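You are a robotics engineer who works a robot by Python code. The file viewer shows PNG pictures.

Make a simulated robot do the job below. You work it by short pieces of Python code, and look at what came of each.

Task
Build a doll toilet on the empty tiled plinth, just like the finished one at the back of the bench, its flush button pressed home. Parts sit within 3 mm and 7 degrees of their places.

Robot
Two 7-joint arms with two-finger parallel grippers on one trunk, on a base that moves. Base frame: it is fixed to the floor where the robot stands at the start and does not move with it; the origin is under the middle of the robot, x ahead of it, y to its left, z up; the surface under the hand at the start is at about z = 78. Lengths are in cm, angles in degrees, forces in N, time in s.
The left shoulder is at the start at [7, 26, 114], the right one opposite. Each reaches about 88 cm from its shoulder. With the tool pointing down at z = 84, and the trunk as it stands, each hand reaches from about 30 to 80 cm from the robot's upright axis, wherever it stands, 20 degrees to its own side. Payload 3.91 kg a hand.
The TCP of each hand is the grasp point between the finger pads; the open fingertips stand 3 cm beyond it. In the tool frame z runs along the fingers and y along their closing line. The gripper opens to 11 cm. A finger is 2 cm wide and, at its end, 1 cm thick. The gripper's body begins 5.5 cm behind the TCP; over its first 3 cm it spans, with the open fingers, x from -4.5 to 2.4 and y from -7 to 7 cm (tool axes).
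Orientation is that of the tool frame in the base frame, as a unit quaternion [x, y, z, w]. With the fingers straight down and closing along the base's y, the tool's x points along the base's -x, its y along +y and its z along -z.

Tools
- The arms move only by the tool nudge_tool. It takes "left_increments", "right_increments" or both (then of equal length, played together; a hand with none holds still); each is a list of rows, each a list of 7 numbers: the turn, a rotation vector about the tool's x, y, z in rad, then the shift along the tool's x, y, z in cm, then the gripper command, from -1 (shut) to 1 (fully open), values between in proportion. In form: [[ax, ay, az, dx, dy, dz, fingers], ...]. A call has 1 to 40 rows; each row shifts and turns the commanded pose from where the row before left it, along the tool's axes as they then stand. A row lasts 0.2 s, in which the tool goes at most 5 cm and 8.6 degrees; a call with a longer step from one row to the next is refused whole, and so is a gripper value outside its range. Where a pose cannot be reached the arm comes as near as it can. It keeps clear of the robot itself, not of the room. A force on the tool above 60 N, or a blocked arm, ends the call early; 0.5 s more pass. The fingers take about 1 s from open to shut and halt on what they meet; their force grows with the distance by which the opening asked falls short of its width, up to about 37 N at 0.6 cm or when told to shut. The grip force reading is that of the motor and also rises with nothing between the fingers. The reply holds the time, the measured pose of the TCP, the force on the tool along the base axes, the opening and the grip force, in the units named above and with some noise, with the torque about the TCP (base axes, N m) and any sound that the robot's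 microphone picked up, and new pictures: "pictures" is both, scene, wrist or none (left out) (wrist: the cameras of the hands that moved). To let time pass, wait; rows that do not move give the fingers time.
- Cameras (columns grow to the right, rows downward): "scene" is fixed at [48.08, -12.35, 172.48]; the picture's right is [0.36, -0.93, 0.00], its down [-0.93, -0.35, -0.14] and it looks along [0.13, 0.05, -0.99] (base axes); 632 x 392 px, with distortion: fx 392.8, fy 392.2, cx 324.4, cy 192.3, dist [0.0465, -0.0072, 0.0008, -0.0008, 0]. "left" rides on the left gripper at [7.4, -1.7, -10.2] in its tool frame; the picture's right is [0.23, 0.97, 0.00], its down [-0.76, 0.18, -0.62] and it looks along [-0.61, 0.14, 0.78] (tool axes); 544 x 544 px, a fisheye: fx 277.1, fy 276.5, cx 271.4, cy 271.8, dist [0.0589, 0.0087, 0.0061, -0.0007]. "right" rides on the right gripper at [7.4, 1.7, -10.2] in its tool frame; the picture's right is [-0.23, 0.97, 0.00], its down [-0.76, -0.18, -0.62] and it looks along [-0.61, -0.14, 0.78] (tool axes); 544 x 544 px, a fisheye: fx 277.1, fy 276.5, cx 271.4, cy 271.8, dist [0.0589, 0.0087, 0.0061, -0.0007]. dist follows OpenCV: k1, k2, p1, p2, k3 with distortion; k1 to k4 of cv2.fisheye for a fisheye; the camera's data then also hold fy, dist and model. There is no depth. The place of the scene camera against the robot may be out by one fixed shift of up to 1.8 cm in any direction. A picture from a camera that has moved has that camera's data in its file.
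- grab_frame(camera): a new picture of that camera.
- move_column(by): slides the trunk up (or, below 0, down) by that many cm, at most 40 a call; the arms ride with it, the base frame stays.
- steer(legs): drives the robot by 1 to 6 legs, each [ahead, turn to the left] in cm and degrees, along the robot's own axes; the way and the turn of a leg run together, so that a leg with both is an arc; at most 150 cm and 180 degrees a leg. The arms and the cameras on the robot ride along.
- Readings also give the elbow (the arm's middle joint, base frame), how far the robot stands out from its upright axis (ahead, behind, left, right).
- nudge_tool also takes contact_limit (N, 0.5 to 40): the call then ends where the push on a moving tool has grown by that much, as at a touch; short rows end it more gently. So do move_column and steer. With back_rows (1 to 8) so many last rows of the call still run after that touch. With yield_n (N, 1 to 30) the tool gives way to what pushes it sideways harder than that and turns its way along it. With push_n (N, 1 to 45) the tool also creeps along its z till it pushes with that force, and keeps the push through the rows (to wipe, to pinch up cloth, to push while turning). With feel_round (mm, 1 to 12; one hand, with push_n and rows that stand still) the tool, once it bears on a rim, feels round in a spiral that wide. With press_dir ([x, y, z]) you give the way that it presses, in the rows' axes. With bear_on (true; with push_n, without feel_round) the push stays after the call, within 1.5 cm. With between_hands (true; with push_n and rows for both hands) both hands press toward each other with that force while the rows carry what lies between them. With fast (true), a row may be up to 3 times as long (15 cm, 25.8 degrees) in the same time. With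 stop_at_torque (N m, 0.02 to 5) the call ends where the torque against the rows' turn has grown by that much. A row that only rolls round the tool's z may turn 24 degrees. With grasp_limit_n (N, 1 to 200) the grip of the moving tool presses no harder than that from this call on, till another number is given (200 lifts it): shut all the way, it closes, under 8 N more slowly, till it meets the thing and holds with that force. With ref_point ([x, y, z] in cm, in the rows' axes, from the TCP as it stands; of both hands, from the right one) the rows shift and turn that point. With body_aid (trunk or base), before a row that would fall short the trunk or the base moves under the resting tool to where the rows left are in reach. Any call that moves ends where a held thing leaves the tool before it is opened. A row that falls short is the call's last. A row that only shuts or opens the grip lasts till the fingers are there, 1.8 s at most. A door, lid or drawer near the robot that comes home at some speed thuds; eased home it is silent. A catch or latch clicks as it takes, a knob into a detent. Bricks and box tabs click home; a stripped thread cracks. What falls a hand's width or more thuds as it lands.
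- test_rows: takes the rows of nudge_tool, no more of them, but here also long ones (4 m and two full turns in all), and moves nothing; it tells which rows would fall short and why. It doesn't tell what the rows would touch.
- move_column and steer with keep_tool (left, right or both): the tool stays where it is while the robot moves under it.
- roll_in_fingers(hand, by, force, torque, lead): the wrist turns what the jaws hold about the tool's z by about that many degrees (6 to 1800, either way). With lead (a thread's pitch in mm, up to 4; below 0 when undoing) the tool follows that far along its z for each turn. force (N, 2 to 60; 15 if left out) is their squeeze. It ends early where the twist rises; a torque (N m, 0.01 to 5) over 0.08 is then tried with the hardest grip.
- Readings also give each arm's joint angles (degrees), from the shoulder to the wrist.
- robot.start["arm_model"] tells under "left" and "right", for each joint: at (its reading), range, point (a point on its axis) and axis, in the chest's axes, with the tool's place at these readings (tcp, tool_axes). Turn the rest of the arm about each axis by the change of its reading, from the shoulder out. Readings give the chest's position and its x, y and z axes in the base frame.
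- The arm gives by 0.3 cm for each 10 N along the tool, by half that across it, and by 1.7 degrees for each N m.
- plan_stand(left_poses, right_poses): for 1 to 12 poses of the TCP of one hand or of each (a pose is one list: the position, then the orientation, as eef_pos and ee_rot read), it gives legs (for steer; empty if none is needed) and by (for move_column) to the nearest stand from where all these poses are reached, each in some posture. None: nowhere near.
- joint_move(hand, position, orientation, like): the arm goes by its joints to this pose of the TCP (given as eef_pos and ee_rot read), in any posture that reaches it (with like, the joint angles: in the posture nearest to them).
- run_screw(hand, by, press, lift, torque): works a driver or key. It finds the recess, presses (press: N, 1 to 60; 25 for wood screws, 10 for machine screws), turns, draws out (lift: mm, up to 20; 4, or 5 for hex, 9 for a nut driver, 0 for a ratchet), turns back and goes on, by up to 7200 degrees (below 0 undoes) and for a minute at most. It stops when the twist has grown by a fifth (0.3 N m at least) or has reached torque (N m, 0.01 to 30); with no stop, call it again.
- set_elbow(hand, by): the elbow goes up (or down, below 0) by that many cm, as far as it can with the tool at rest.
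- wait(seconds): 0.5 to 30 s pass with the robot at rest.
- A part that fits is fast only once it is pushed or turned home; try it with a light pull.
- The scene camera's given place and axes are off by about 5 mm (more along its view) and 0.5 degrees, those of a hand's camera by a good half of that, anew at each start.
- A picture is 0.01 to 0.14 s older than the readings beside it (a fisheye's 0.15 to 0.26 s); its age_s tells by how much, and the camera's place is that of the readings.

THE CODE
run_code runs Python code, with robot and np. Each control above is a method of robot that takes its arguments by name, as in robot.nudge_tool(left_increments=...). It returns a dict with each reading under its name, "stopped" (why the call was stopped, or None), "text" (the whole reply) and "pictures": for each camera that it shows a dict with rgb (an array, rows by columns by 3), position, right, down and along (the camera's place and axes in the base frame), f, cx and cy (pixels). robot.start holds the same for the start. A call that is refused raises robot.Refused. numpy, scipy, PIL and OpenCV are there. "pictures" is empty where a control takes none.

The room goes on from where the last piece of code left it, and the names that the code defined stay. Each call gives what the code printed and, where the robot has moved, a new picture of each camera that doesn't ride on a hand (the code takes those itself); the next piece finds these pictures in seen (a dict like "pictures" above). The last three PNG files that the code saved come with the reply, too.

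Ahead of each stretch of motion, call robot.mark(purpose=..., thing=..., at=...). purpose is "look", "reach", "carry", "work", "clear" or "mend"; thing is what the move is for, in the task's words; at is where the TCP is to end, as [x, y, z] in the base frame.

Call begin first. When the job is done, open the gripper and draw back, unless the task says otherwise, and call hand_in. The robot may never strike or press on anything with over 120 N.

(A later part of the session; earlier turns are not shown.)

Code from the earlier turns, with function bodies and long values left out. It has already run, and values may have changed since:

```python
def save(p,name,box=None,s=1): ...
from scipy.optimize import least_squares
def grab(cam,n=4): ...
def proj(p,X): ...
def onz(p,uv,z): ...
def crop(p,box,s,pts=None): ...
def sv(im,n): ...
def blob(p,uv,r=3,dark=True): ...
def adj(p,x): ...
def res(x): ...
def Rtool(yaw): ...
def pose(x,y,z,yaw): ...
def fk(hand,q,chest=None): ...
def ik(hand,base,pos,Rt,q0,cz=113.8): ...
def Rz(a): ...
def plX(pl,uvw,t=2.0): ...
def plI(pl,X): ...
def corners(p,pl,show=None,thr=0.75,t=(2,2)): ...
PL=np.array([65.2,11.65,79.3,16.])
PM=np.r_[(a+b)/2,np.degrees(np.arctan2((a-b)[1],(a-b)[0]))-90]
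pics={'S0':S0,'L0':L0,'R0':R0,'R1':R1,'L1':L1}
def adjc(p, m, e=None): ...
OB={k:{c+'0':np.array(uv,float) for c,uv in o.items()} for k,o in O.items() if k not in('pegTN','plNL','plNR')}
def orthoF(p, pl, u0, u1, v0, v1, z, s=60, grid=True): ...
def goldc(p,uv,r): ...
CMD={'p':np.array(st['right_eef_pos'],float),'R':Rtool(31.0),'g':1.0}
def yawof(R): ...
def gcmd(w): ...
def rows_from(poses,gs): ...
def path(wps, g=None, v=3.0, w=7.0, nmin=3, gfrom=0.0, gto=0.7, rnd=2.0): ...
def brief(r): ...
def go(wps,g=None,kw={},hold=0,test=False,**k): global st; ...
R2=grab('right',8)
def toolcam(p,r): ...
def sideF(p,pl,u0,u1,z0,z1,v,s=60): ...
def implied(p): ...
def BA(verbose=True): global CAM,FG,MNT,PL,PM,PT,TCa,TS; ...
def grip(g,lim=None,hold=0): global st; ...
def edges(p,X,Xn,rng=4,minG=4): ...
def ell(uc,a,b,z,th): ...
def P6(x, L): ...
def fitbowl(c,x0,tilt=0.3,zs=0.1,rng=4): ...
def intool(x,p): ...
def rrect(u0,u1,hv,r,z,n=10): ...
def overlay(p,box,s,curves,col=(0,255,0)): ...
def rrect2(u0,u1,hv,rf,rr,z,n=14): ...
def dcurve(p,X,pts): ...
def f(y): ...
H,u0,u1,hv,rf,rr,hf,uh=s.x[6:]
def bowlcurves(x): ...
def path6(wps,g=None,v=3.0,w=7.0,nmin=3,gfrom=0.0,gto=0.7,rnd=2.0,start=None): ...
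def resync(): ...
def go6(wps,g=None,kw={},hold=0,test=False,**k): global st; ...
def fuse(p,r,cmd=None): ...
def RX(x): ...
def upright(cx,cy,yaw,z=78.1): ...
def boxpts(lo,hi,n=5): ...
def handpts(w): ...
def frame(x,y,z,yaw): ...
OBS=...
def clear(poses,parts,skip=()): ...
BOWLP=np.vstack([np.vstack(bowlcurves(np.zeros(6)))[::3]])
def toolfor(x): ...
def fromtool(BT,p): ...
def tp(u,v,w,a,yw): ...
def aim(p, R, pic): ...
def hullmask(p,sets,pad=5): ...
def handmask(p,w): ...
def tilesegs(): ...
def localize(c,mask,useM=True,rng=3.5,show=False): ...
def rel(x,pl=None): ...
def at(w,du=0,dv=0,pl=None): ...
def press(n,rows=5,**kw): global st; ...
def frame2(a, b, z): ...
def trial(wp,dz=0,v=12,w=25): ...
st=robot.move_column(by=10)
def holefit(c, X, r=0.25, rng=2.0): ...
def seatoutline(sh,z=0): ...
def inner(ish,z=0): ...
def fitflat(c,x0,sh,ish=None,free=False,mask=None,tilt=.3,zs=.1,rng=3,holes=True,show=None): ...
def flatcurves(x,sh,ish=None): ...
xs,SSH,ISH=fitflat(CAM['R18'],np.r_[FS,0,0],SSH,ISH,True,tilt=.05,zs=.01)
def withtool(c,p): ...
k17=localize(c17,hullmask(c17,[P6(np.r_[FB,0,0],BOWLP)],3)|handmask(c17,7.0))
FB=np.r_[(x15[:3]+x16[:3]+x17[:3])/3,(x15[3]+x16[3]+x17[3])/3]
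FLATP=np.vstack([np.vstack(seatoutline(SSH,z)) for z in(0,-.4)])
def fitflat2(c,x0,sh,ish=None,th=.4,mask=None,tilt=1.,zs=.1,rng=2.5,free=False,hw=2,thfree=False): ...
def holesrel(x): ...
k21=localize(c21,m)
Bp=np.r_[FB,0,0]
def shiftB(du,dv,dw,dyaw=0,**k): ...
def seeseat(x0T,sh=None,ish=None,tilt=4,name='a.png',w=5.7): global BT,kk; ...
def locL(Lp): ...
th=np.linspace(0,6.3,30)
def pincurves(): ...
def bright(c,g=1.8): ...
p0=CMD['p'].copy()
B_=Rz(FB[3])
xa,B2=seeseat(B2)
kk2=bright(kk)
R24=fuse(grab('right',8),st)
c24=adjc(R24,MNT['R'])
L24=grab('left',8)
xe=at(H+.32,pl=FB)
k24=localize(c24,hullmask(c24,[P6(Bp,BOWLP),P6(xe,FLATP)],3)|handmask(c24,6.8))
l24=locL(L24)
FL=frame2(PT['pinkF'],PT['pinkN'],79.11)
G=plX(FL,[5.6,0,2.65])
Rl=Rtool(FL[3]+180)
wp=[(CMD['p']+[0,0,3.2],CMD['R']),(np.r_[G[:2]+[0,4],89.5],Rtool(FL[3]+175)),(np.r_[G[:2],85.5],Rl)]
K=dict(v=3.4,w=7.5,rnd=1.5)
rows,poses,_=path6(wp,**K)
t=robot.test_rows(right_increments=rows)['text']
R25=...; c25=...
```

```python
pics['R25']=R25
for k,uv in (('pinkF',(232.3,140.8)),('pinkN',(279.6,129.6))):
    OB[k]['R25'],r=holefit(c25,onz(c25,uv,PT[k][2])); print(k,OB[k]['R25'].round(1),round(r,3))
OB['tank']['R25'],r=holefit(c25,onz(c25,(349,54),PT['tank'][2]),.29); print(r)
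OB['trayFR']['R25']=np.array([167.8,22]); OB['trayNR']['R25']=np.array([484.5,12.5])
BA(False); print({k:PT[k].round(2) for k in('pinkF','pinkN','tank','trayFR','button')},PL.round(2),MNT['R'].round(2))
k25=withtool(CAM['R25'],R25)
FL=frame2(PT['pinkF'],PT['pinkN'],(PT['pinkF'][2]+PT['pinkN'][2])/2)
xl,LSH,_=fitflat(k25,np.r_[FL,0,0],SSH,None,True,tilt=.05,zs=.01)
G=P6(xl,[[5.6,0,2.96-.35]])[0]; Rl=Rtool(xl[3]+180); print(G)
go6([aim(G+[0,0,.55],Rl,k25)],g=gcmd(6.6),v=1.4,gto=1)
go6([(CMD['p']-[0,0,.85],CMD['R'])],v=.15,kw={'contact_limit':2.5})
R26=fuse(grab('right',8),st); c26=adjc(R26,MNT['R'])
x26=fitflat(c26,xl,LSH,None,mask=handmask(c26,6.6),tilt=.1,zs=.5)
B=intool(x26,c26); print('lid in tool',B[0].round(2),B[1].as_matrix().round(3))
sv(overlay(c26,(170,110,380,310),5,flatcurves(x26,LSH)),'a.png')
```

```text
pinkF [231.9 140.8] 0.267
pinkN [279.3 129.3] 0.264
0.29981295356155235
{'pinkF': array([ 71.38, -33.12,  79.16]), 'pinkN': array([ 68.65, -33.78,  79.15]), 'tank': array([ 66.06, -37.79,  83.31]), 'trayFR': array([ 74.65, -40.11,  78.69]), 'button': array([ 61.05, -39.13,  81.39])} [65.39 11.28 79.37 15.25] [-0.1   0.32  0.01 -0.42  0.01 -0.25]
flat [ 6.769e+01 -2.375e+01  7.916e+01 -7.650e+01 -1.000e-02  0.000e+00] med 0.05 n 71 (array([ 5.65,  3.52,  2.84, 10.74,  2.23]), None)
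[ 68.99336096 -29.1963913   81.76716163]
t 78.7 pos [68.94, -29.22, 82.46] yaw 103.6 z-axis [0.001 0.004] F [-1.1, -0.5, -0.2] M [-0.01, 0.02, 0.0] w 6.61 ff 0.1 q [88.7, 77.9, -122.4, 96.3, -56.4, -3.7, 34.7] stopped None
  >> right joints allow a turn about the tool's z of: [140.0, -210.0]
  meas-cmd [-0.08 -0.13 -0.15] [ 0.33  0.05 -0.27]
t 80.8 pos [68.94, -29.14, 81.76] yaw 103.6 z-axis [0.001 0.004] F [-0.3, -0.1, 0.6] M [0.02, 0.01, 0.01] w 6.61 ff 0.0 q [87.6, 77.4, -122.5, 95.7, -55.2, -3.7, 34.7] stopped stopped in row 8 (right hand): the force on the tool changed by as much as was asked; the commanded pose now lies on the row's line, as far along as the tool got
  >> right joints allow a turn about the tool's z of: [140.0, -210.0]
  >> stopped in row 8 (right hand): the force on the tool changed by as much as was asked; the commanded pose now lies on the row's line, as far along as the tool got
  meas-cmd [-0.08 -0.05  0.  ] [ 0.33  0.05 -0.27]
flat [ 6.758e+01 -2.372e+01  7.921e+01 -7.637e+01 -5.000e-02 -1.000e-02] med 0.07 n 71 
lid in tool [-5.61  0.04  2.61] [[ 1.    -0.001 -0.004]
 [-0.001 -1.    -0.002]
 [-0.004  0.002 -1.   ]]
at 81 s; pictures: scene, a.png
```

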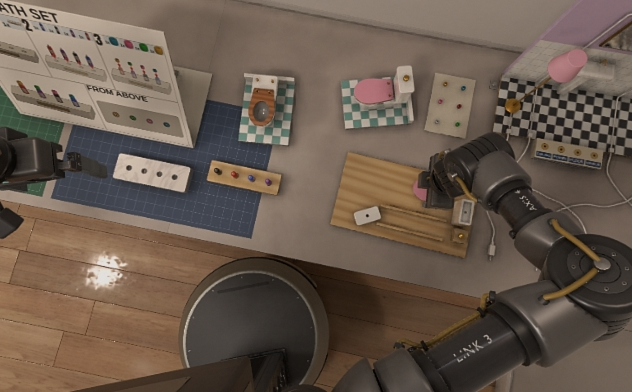

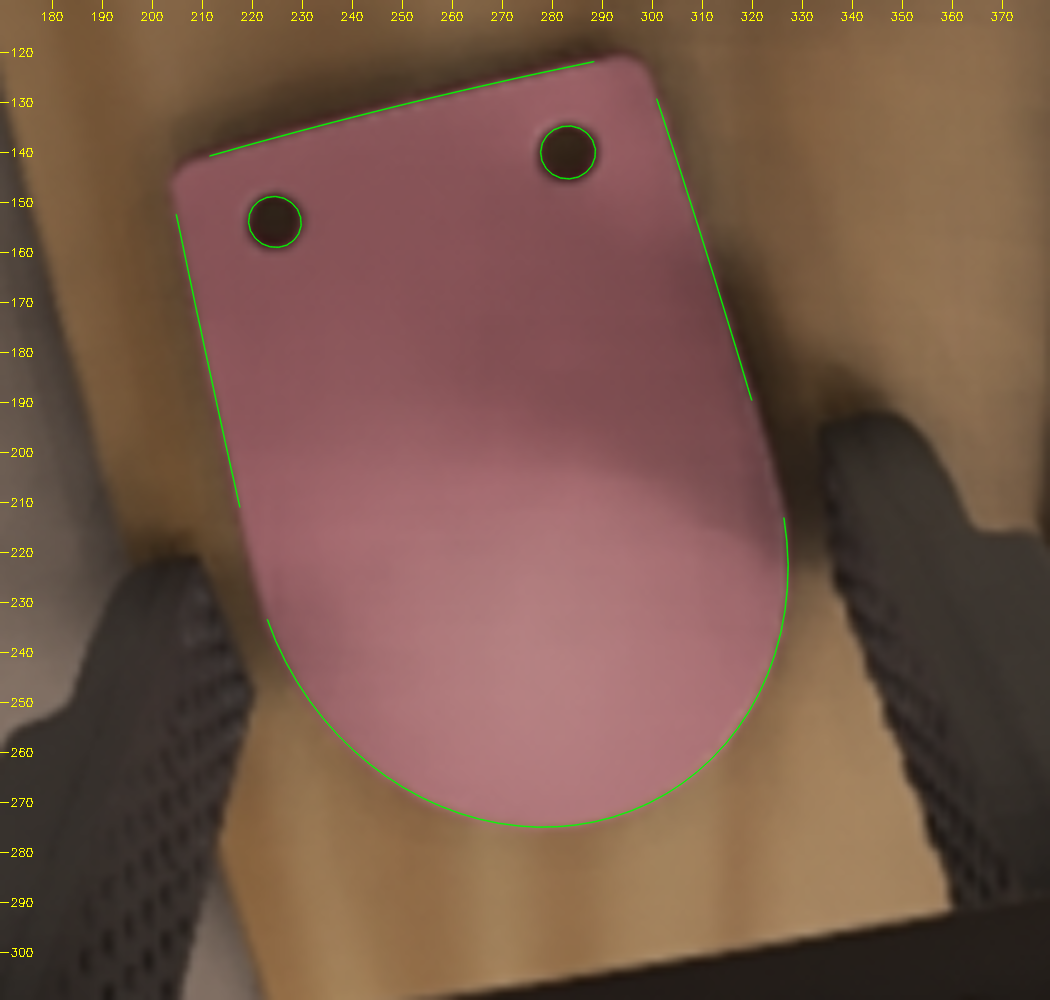

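```python
grip(-1,15,hold=1)
R27=fuse(grab('right',8),st,1); c27=adjc(R27,MNT['R'])
x27=fitflat(c27,x26,LSH,None,mask=handmask(c27,5.6),tilt=.2,zs=.1)
BT=intool(x27,c27); print('lid in tool',BT[0].round(2),BT[1].as_matrix().round(3))
held=BT[1].apply(FLATP)+BT[0]
pT,RT=toolfor(at(H+1.2+.37+.55,pl=FB)); print(pT,yawof(RT))
wp=[(CMD['p']+[0,0,4.5],CMD['R']),(np.array([68,-16,89.5]),Rtool(125)),(pT+[-.5,-3,1.0],Rtool(192)),(pT,RT)]
K=dict(v=2.6,w=6.5,rnd=2)
rows,poses,_=path6(wp,**K); clear(poses,handpts(5.6)|{'lid':held}); t=robot.test_rows(right_increments=rows)['text']; print(len(rows),t)
if t.startswith('every') and 5.5<st['right_grip_width']<5.9:
    robot.mark(purpose='carry',thing='pink toilet lid',at=list(pT-[0,0,1.3]))
    go6(wp,hold=2,**K)
    R28=fuse(grab('right',8),st); c28=adjc(R28,MNT['R']); save(R28,'r.png',None,2)
```

```text
t 82.1 pos [68.97, -29.09, 81.77] yaw 103.6 z-axis [0.001 0.004] F [0.3, -0.1, 2.0] M [0.03, 0.01, 0.01] w 5.7 ff 14.2 q [87.6, 77.4, -122.5, 95.7, -55.3, -3.7, 34.7] stopped None
  >> right joints allow a turn about the tool's z of: [140.0, -210.0]
flat [ 6.764e+01 -2.377e+01  7.923e+01 -7.639e+01 -1.400e-01 -6.000e-02] med 0.07 n 60 
lid in tool [-5.51  0.02  2.6 ] [[ 1.    -0.001 -0.006]
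 [-0.001 -1.    -0.003]
 [-0.006  0.003 -1.   ]]
[70.7619848  12.72368482 90.65457631] -165.01152629103336
{('lid', 'pins'): (0.51, 21), ('fing', 'tray'): (0.6, 0), ('lid', 'tray'): (0.63, 0), ('fing', 'bench'): (1.2, 0), ('lid', 'bench'): (1.23, 0), ('lid', 'tank'): (1.24, 0), ('fing', 'bowl'): (1.32, 21), ('lid', 'bowl'): (1.37, 21)}
22 every row is in reach
t 87.0 pos [70.63, 12.92, 90.53] yaw -164.9 z-axis [-0.004 -0.001] F [-0.8, 0.6, -0.2] M [-0.02, -0.02, 0.01] w 5.7 ff 14.2 q [95.7, 22.1, -117.7, 78.7, -65.9, 10.2, -16.6] stopped None
  >> right joints allow a turn about the tool's z of: [190.0, -170.0]
  meas-cmd [-0.13  0.2  -0.12] [-0.09 -0.14  0.07]
at 87 s; pictures: scene, r.png
```

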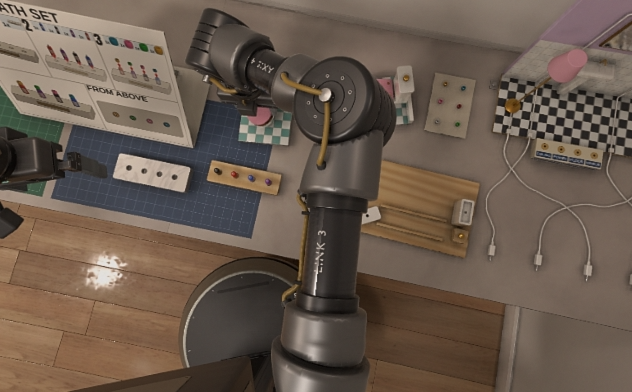

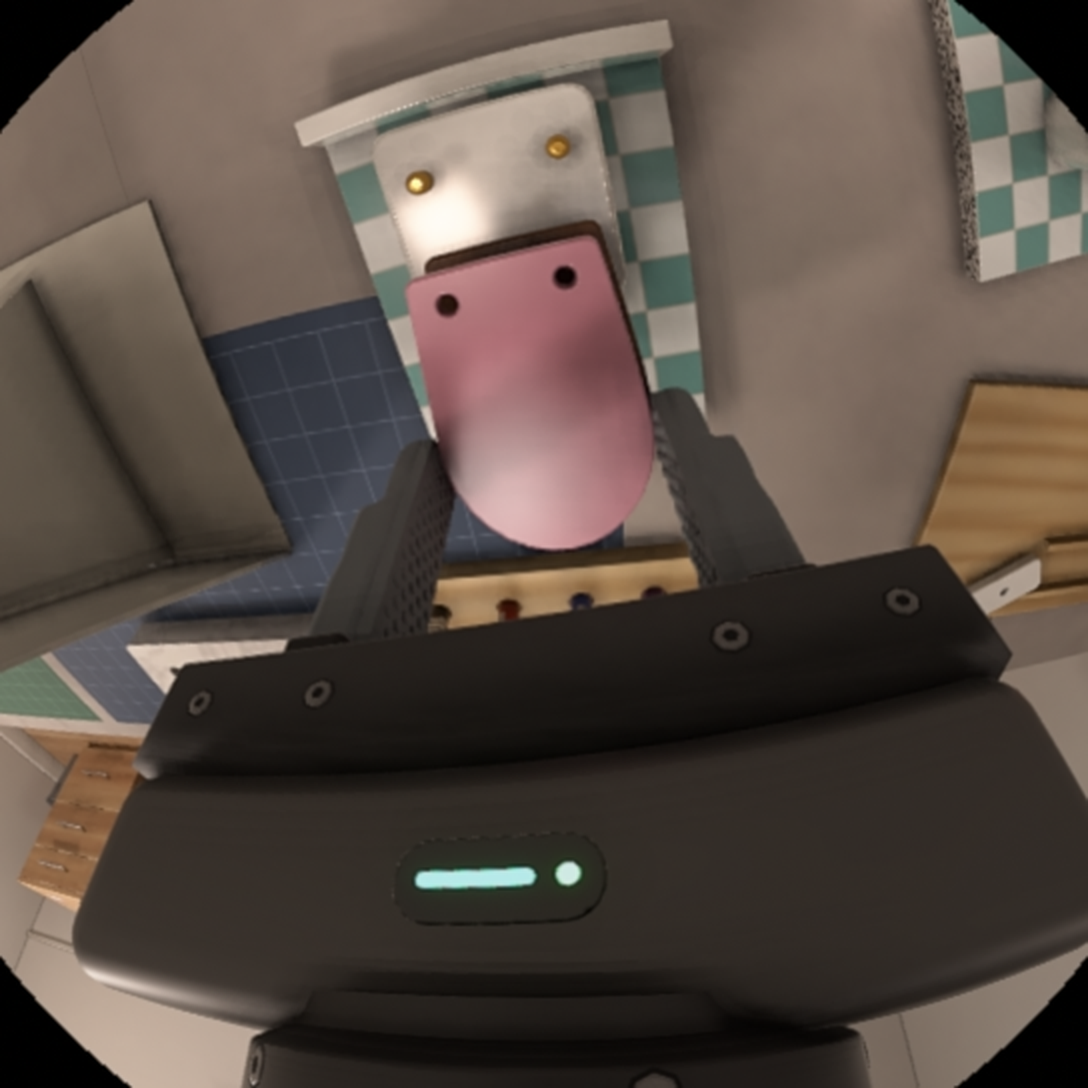

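```python
def seelid(B,name='a.png',tilt=1.,w=5.7):
    global kk
    Rr=fuse(grab('right',8),st); c=adjc(Rr,MNT['R']); hm=handmask(c,w)
    xp=fromtool(B,c); m=hullmask(c,[P6(Bp,BOWLP),P6(xp,FLATP)],4)|hullmask(c,[plX(PL,boxpts([15.2,-6,0],[16,6,2.3]))],2)|hm
    kk=localize(c,m); xp=fromtool(B,kk)
    x=fitflat2(kk,xp,LSH,None,th=.1,mask=hm,tilt=tilt,rng=3,zs=.05,hw=4); print(holesrel(x))
    pg=[plI(FB,onz(kk,goldc(kk,proj(kk,P6(Bp,[[12.68,v,H+.35]]))[0],9),FB[2]+H+.35)).round(3) for v in(1.7,-1.7)]; print('tank pegs',pg)
    sv(overlay(bright(kk,1.4),(180,35,345,290),4,flatcurves(x,LSH)+pincurves()),name); return x,intool(x,kk)
xa,B2=seelid(BT)
```

```text
localize [-0.09  0.03  0.05 -0.05 -0.    0.11] n 116 5 med 0.14
flat [65.21 11.33 88.01 15.3  -0.3  -0.19] th 0.1 med 0.09 n 60 holes [[223.1, 152.2], [282.0, 138.4]] 
([[9.769, 1.552, 8.632], [9.782, -1.248, 8.642], [5.406, 0.131, 8.614]], np.float64(0.27))
tank pegs [array([12.634,  1.655,  6.897]), array([12.634, -1.743,  6.897])]
at 87 s; pictures: a.png
```

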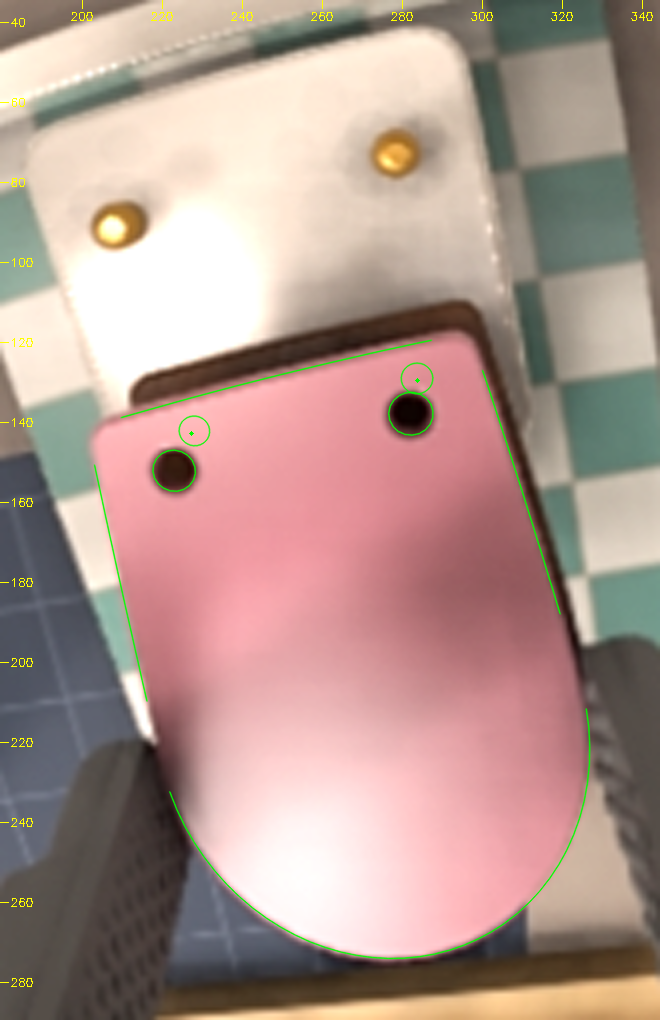

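```python
shiftB(.15,-.176,-.36,-.27,v=.2,hold=2)
xa,B2=seelid(B2)
sv(np.vstack([crop(bright(kk,2.5),(210,128,295,163),14),overlay(bright(kk,2.5),(210,128,295,163),14,pincurves())]),'b.png')
```

```text
t 88.7 pos [70.69, 12.68, 90.07] yaw -164.9 z-axis [-0.004 -0.001] F [0.3, -0.7, -0.9] M [-0.02, -0.01, 0.05] w 5.7 ff 13.9 q [95.3, 22.3, -117.8, 78.4, -65.7, 10.1, -17.0] stopped None
  >> right joints allow a turn about the tool's z of: [190.0, -170.0]
  meas-cmd [-0.26  0.09 -0.22] [-0.09 -0.14  0.34]
localize [-0.06 -0.04  0.07 -0.03  0.    0.04] n 118 6 med 0.12
flat [65.35 11.12 87.64 15.24 -0.14 -0.19] th 0.1 med 0.1 n 61 holes [[223.0, 152.1], [281.9, 138.2]] 
([[9.846, 1.304, 8.236], [9.857, -1.496, 8.246], [5.482, -0.112, 8.231]], np.float64(0.22))
tank pegs [array([12.621,  1.659,  6.897]), array([12.627, -1.731,  6.897])]
at 89 s; pictures: scene, a.png, b.png
```

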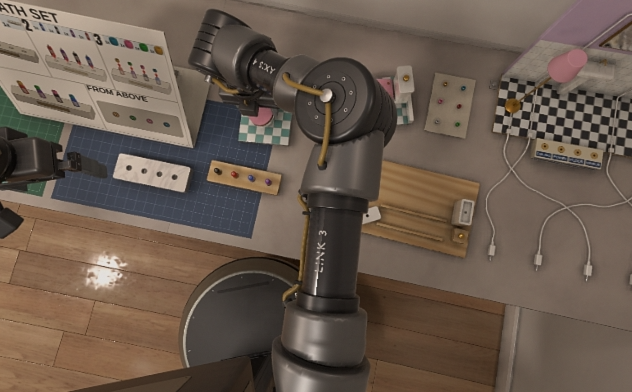

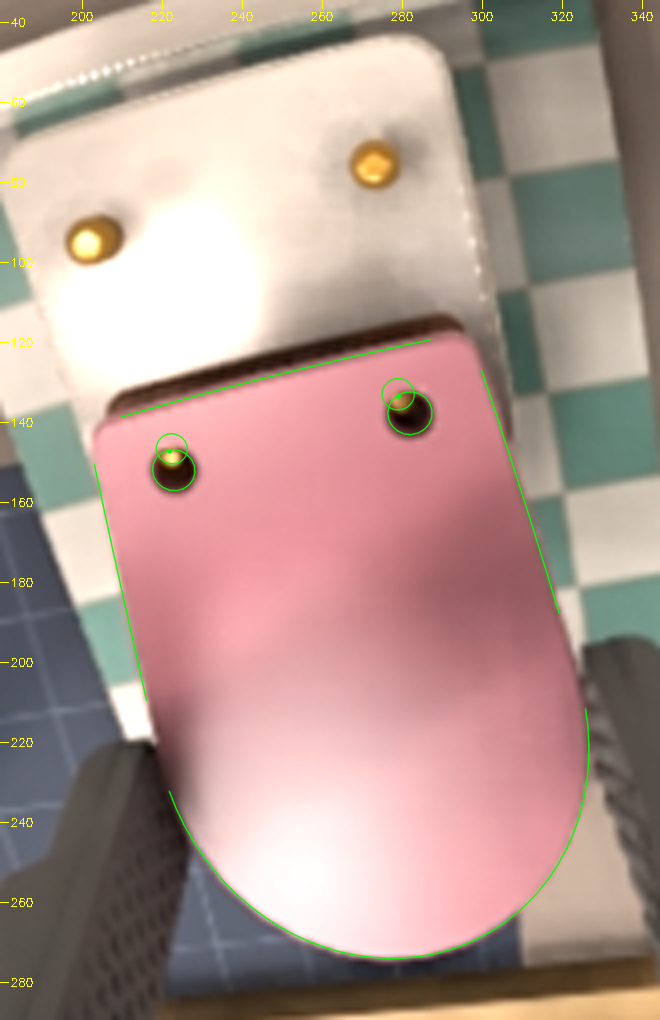

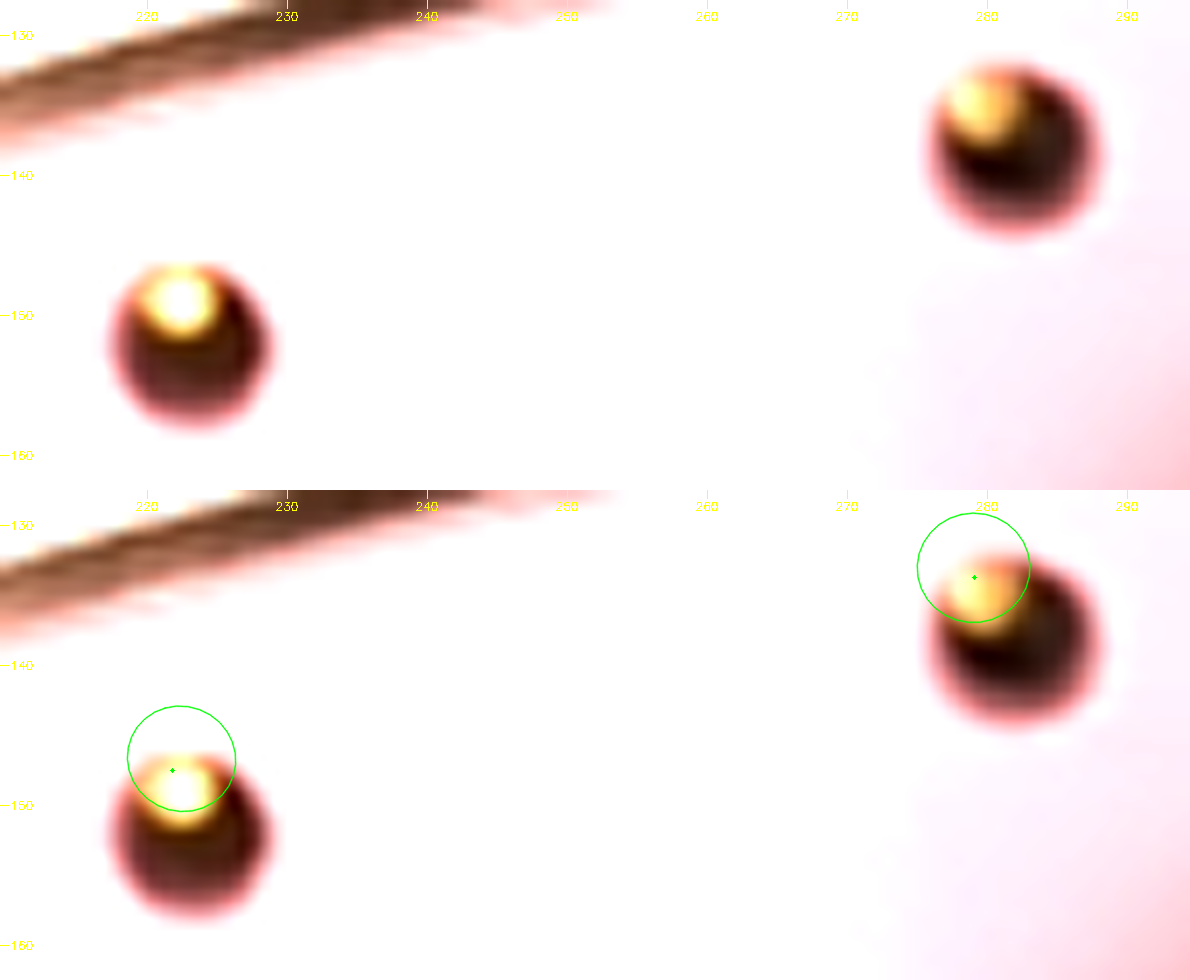

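```python
p0=CMD['p'].copy()
go6([(p0+B_@[.09,.04,-.04],CMD['R']),(p0+B_@[.09,.04,-.38],CMD['R'])],v=.12,rnd=.03,hold=1)
xa,B2=seelid(B2,tilt=3)
sv(np.vstack([crop(bright(kk,1.5),(210,128,295,163),14),overlay(bright(kk,1.5),(210,128,295,163),14,pincurves())]),'b.png')
```

```text
t 90.4 pos [70.83, 12.84, 89.82] yaw -164.9 z-axis [-0.004 -0.001] F [-0.4, -0.7, 0.6] M [0.02, 0.01, 0.01] w 5.7 ff 14.0 q [94.9, 22.0, -118.0, 77.5, -65.4, 10.1, -17.4] stopped None
  >> right joints allow a turn about the tool's z of: [200.0, -170.0]
  meas-cmd [-0.2   0.19 -0.09] [-0.09 -0.14  0.34]
localize [-0.06 -0.04 -0.02 -0.04 -0.01  0.07] n 117 6 med 0.14
flat [65.45 11.23 87.27 15.13 -0.38 -0.26] th 0.1 med 0.09 n 60 holes [[223.1, 152.2], [282.0, 138.4]] 
([[9.984, 1.369, 7.904], [9.989, -1.431, 7.917], [5.617, -0.039, 7.882]], np.float64(0.11))
tank pegs [array([12.626,  1.648,  6.897]), array([12.62 , -1.738,  6.897])]
at 90 s; pictures: scene, a.png, b.png
```

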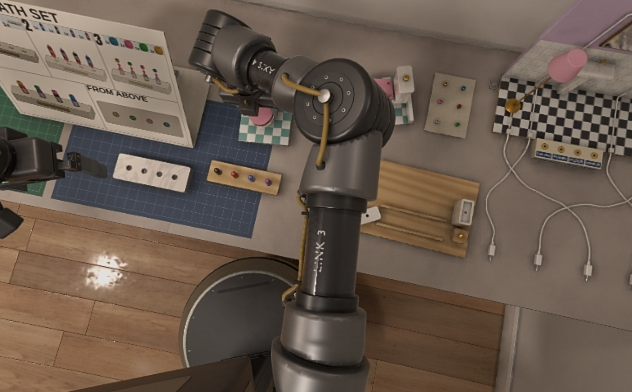

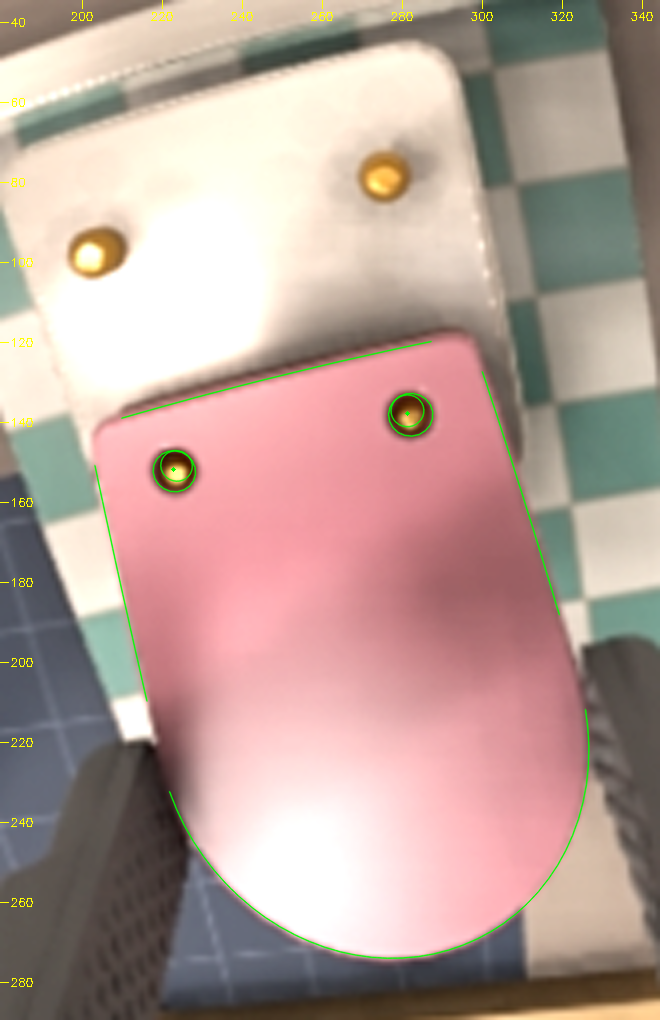

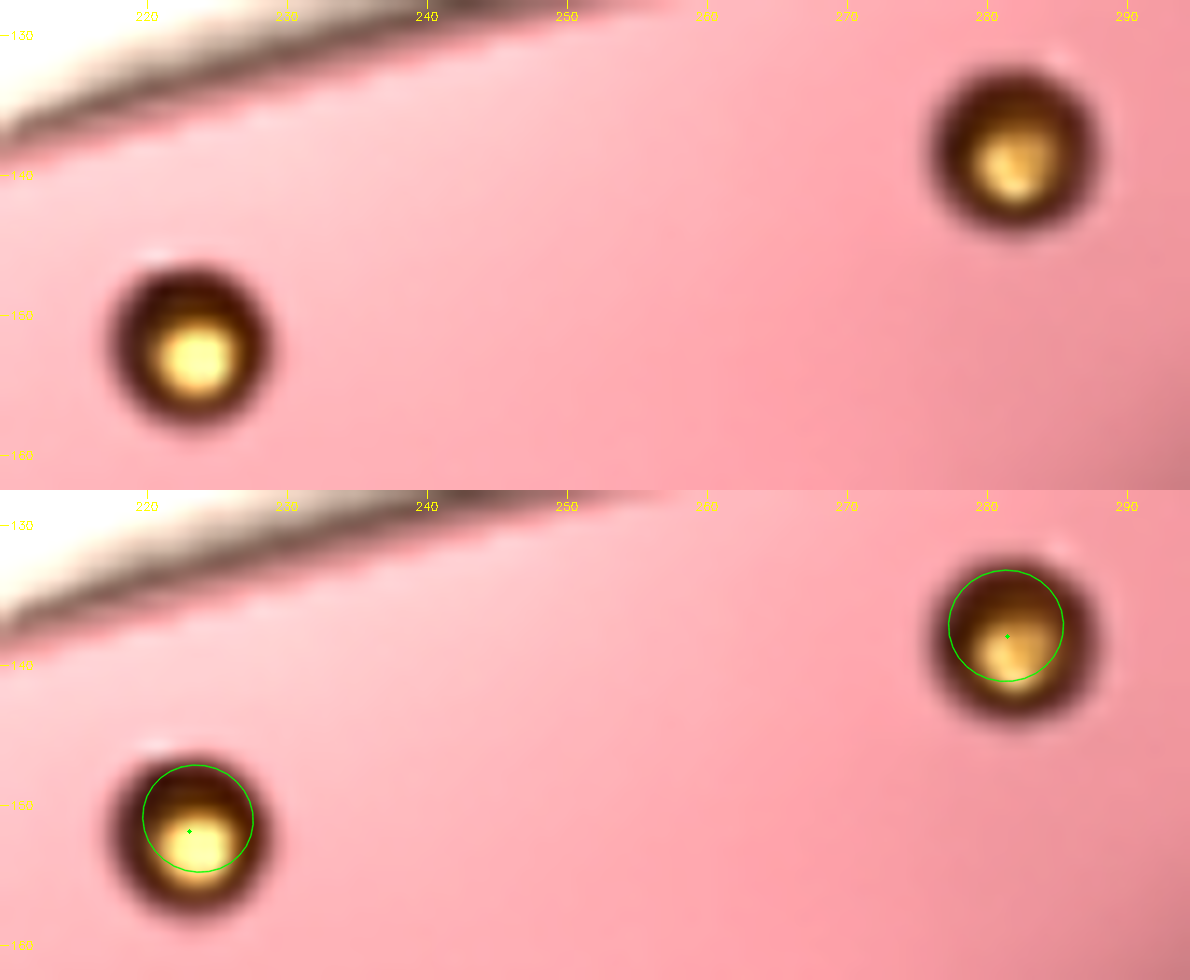

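```python
p0=CMD['p'].copy()
go6([(p0+B_@[-.04,0,-.2],CMD['R']),(p0+B_@[-.04,0,-.85],CMD['R'])],v=.15,rnd=.03,kw={'contact_limit':3})
xa,B2=seelid(B2,tilt=3)
```

```text
t 92.2 pos [70.85, 12.77, 89.38] yaw -164.9 z-axis [-0.004 -0.001] F [-1.1, -0.7, 1.0] M [0.01, 0.03, 0.02] w 5.7 ff 13.8 q [94.5, 22.0, -118.0, 77.4, -65.1, 9.8, -17.5] stopped stopped in row 6 (right hand): the force on the tool changed by as much as was asked; the commanded pose now lies on the row's line, as far along as the tool got
  >> right joints allow a turn about the tool's z of: [200.0, -170.0]
  >> stopped in row 6 (right hand): the force on the tool changed by as much as was asked; the commanded pose now lies on the row's line, as far along as the tool got
  meas-cmd [-0.14  0.13  0.32] [-0.09 -0.14  0.34]
localize [-0.09 -0.02  0.03 -0.1  -0.    0.06] n 117 5 med 0.13
flat [65.42 11.2  86.86 15.16 -0.41 -0.34] th 0.1 med 0.11 n 61 holes [[223.0, 152.3], [282.0, 138.4]] 
([[9.941, 1.349, 7.502], [9.948, -1.451, 7.518], [5.575, -0.061, 7.478]], np.float64(0.13))
tank pegs [array([12.635,  1.656,  6.897]), array([12.632, -1.729,  6.897])]
at 92 s; pictures: scene, a.png
```

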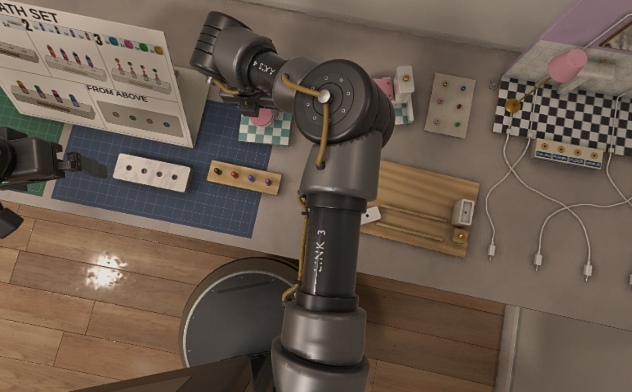

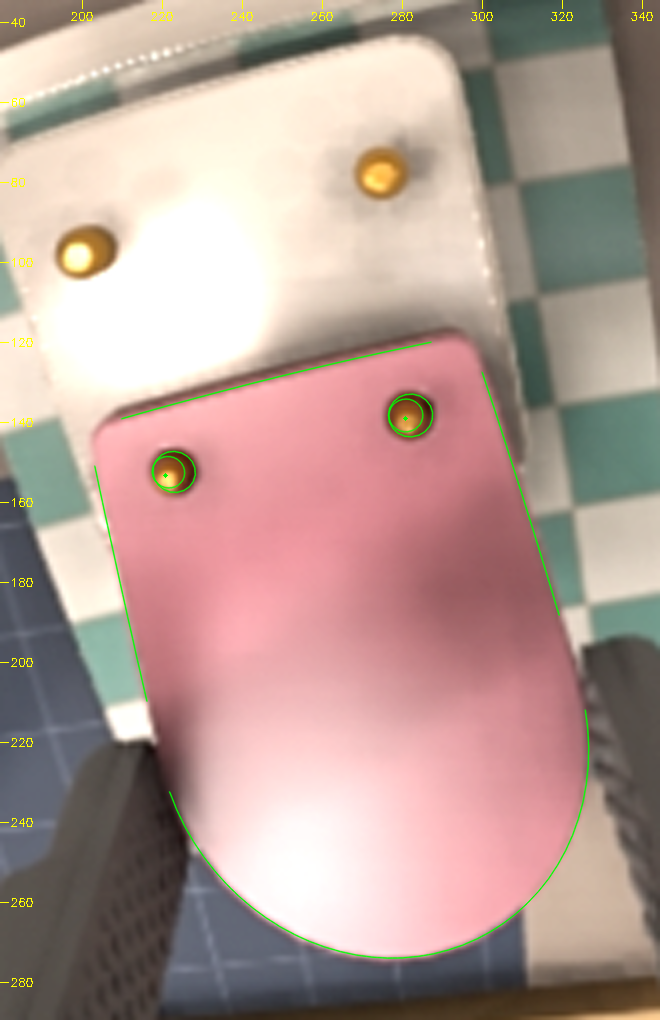

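```python
robot.mark(purpose='clear',thing='pink toilet lid',at=list(CMD['p']+[0,0,3]))
go6([(CMD['p']+[0,0,.1],CMD['R'])],g=gcmd(7.0),nmin=3,gto=.7,hold=3)
xa,_=seelid(B2,tilt=3,w=7.0); k29=kk
L29=grab('left',10); l29=locL(L29)
def lidmulti(cams,pl,masks,z0=7.35,th=.35):
    x=np.r_[plX(pl,[0,0,z0]),pl[3],0,0]
    for it in range(4):
        E=[]
        for c,m in zip(cams,masks):
            pk=c['rgb'].astype(float); pk=np.clip(128+ (pk[...,0]+pk[...,2]-2*pk[...,1])/(pk.sum(2)+20)*500,0,255); cp=dict(c); cp['rgb']=np.repeat(pk[...,None],3,2)
            for a,b in zip(seatoutline(LSH),seatoutline(LSH+[0,.1,.1,.1,.1])):
                t=np.gradient(a,axis=0); n=np.c_[t[:,1],-t[:,0],0*t[:,0]]; n*=np.sign((n*(b-a)).sum(1))[:,None]; n/=np.linalg.norm(n,axis=1,keepdims=True)
                vis=((P6(x,a+n)-P6(x,a))*(c['position']-P6(x,a))).sum(1)>0
                uv,nn,ok=edges(cp,P6(x,a),P6(x,a+.1*n),2.5,8); ok&=~vis
                if m is not None: q=np.clip(np.round(uv).astype(int),0,543); ok&=m[q[:,1],q[:,0]]==0
                E.append((c,a,uv,nn,ok))
        s=least_squares(lambda y:np.concatenate([((proj(c,P6(y,a))-uv)*nn).sum(1)[ok] for c,a,uv,nn,ok in E]+[y[4:]*[.3,1],(plI(pl,P6(y,[[9.97,0,0]]))[0,:2]-[9.97,0])*10]),x,loss='soft_l1',f_scale=.3); x=s.x
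    print('lid',plI(pl,P6(x,[[2.2,0,0],[5.6,0,0],[9.97,0,0]])).round(2).tolist(),round(x[3]-pl[3],1),len(s.fun),np.median(abs(s.fun)).round(2)); return x
xM=lidmulti([CAM['R2'],CAM['R5'],CAM['S0'],k17,k21],PM,[handmask(R2,8.2),handmask(R2,0),None,handmask(R2,7),handmask(R2,5.7)])
xO=lidmulti([k29,l29],PL,[handmask(R2,7),None])
sv(np.hstack([crop(l29,(45,170,105,255),11),overlay(l29,(45,170,105,255),11,flatcurves(at(7.35),LSH))]),'b.png')
sv(overlay(CAM['R2'],(30,240,150,345),8,flatcurves(at(7.35,pl=PM),LSH)),'c.png')
```

```text
t 94.0 pos [70.72, 12.78, 89.52] yaw -164.9 z-axis [-0.006 -0.001] F [0.3, -0.2, -1.0] M [0.01, -0.02, 0.0] w 7.01 ff 0.0 q [94.6, 22.1, -117.9, 77.8, -65.2, 9.8, -17.3] stopped None
  >> right joints allow a turn about the tool's z of: [190.0, -170.0]
  meas-cmd [-0.11  0.07  0.02] [-0.05  0.11  0.06]
localize [-0.08 -0.02 -0.02 -0.05 -0.04 -0.01] n 119 5 med 0.15
flat [ 6.536e+01  1.125e+01  8.688e+01  1.467e+01 -4.000e-02 -4.000e-01] th 0.1 med 0.25 n 72 holes [[223.6, 150.9], [281.7, 137.6]] 
([[9.906, 1.328, 7.451], [9.889, -1.472, 7.471], [5.527, -0.045, 7.458]], np.float64(-0.36))
tank pegs [array([12.641,  1.664,  6.897]), array([12.632, -1.733,  6.897])]
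L 12 [ 0.01  0.    0.07  0.04 -0.08  0.06]
lid [[2.3, 0.07, 7.53], [5.7, 0.03, 7.51], [10.07, -0.03, 7.48]] -0.7 108 0.2
lid [[2.18, -0.1, 7.69], [5.57, -0.12, 7.6], [9.94, -0.16, 7.48]] -0.4 83 0.21
at 94 s; pictures: scene, a.png, b.png, c.png
```

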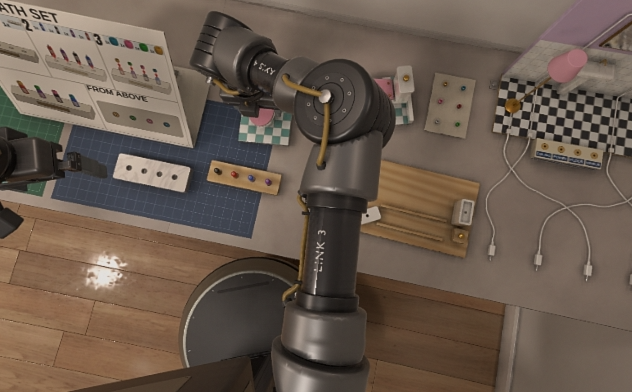

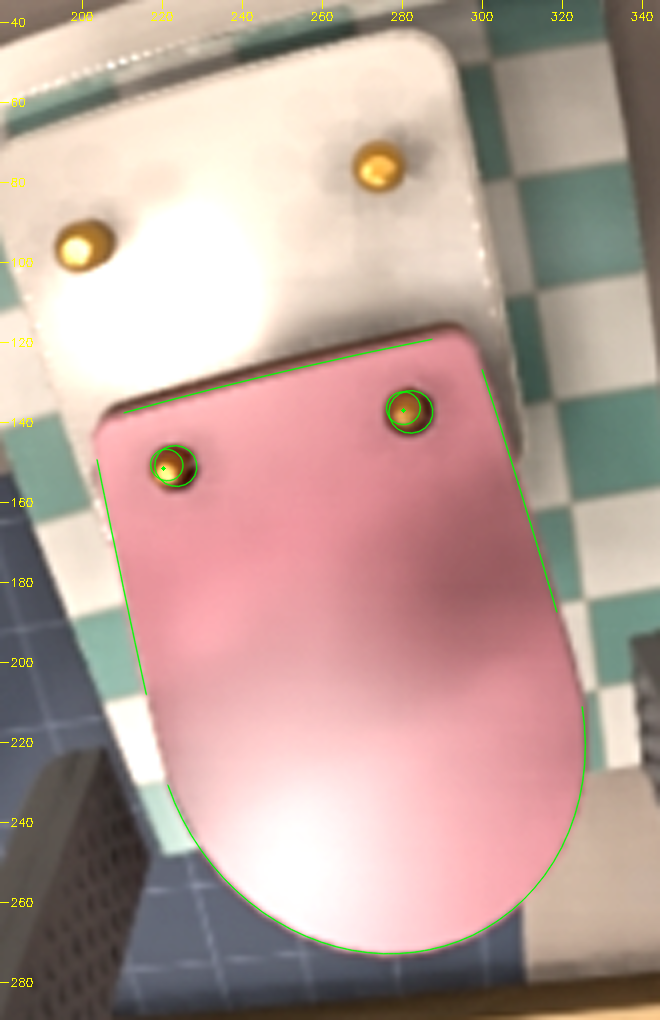

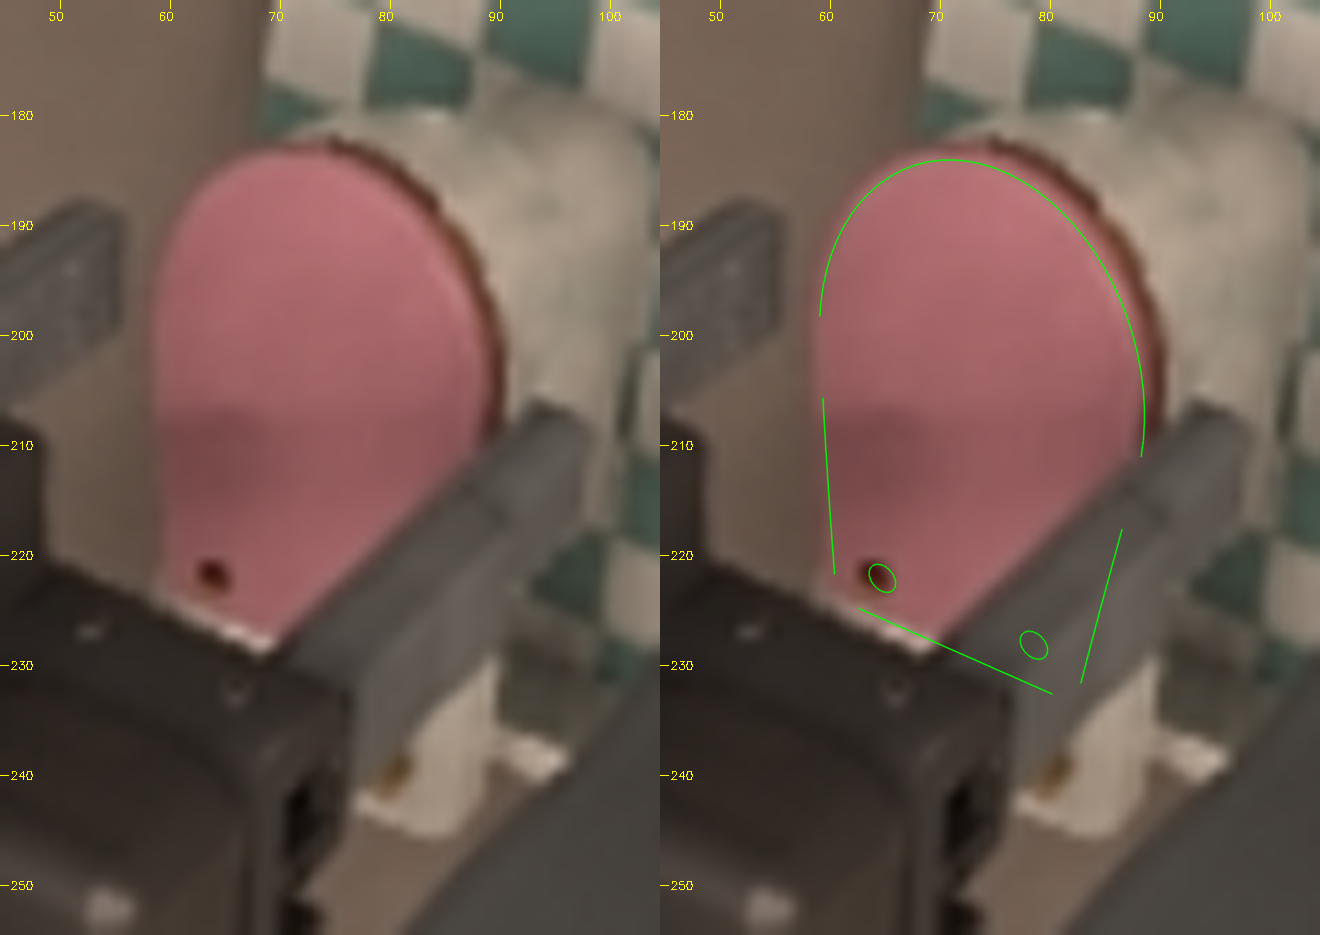

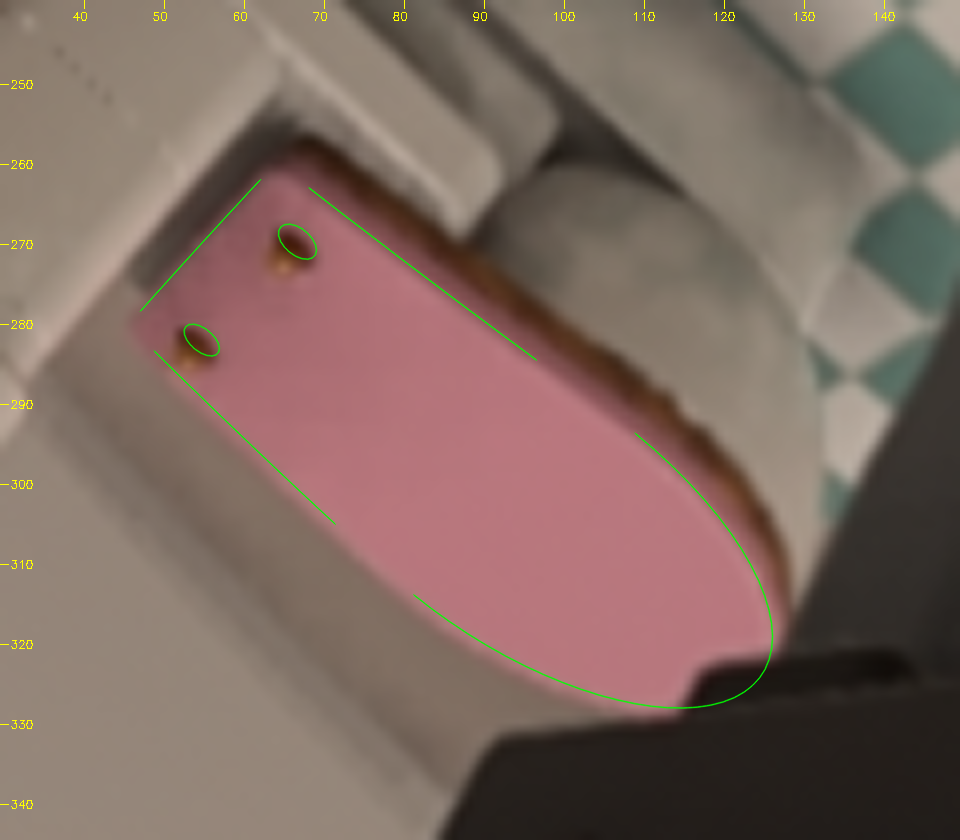

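```python
OBS['bowl']=(FB,[2,-2.95,0],[10.8,2.95,7.5]); OBS['deck']=(FB,[8.6,-2.8,0],[14.2,2.8,H])
def rr_segs(a,b,r,z=0,corn=True):
    # rounded rectangle, half sizes a (u) and b (v): list of (points, outward normals)
    S=[]
    for s in(-1,1):
        t=np.linspace(-(b-r-.1),b-r-.1,12); S.append((np.c_[0*t+s*a,t,0*t+z],np.tile([s,0,0],(12,1))))
        t=np.linspace(-(a-r-.1),a-r-.1,6); S.append((np.c_[t,0*t+s*b,0*t+z],np.tile([0,s,0],(6,1))))
    return S
def fitbox(cams,x0,dims,masks=None,free=False,tilt=.05,zs=1,th=None,rng=3,hole=None,minG=4,quiet=False):
    # dims: a,b,(ia,ib); top face at z=0 of x. Only edges whose wall is not seen (outer), any (inner)
    x=np.array(x0,float); dims=np.array(dims,float); masks=masks or [None]*len(cams)
    def segs(d):
        S=[(P,n,0) for P,n in rr_segs(d[0],d[1],.45)]
        if len(d)>2: S+=[(P,-n,1) for P,n in rr_segs(d[2],d[3],.05)]
        return S
    for it in range(4):
        E=[]
        for c,m in zip(cams,masks):
            for k,(P,n,inn) in enumerate(segs(dims)):
                vis=((P6(x,P+n)-P6(x,P))*(c['position']-P6(x,P))).sum(1)>0
                dz=0
                if vis.mean()>.5 and not inn:
                    if th is None: continue
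                    dz=-th
                sc_=1 if c['model']=='fisheye' else .5
                uv,nn,ok=edges(c,P6(x,P+[0,0,dz]),P6(x,P+.1*n+[0,0,dz]),(rng if it<2 else 2)*sc_+.5,minG)
                if m is not None: q=np.clip(np.round(uv).astype(int),0,543); ok&=m[q[:,1],q[:,0]]==0
                E.append((c,k,dz,uv,nn,ok,.5 if inn and vis.mean()>.5 else 1))
        def f(y):
            S=segs(y[6:] if free else dims)
            return np.concatenate([((proj(c,P6(y[:6],S[k][0]+[0,0,dz]))-uv)*nn).sum(1)[ok]*w for c,k,dz,uv,nn,ok,w in E]+[.3*(y[4:6]-x0[4:6])/tilt,[.3*(y[2]-x0[2])/zs]]+([(y[6:]-dims)*3] if free else []))
        s=least_squares(f,np.r_[x,dims] if free else x,loss='soft_l1',f_scale=.3); x=s.x[:6]
        if free: dims=s.x[6:]
    if not quiet: print('box',x.round(2),dims.round(2),len(s.fun),np.median(abs(s.fun)).round(2))
    return (x,dims) if free else x
def boxcurves(x,d,h=None):
    L=[rrect(-d[0],d[0],d[1],.45,0)]
    if h: L.append(rrect(-d[0],d[0],d[1],.45,-h))
    if len(d)>2: L.append(rrect(-d[2],d[2],d[3],.02,0))
    return [P6(x,l) for l in L]
xt0=np.array([66.06,-37.79,84.0,100,0,0])
xt,TD=fitbox([CAM['R25'],CAM['R0'],CAM['S0']],xt0,[1.35,2.7,.9,2.25],free=True)
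sv(np.vstack([overlay(CAM['R25'],(260,0,480,110),5,boxcurves(xt,TD,5.25)),np.hstack([overlay(CAM['R0'],(230,190,300,280),7,boxcurves(xt,TD,5.25)),np.zeros((630,610,3),np.uint8)])]),'a.png')
def cyl(x,y,r,z0,z1): 
    return [np.c_[x+r*np.cos(th),y+r*np.sin(th),0*th+z] for z in(z0,z1)]
BC=cyl(61.05,-39.13,.65,81.0,81.7)
sv(np.hstack([overlay(bright(CAM['R25']),(415,20,470,75),9,BC),overlay(bright(CAM['R18']),(142,198,197,253),9,BC)]),'b.png')
```

```text
box [ 66.01 -37.81  83.61  99.04   0.    -0.  ] [1.42 2.82 0.95 2.34] 161 0.21
at 94 s; pictures: a.png, b.png
```

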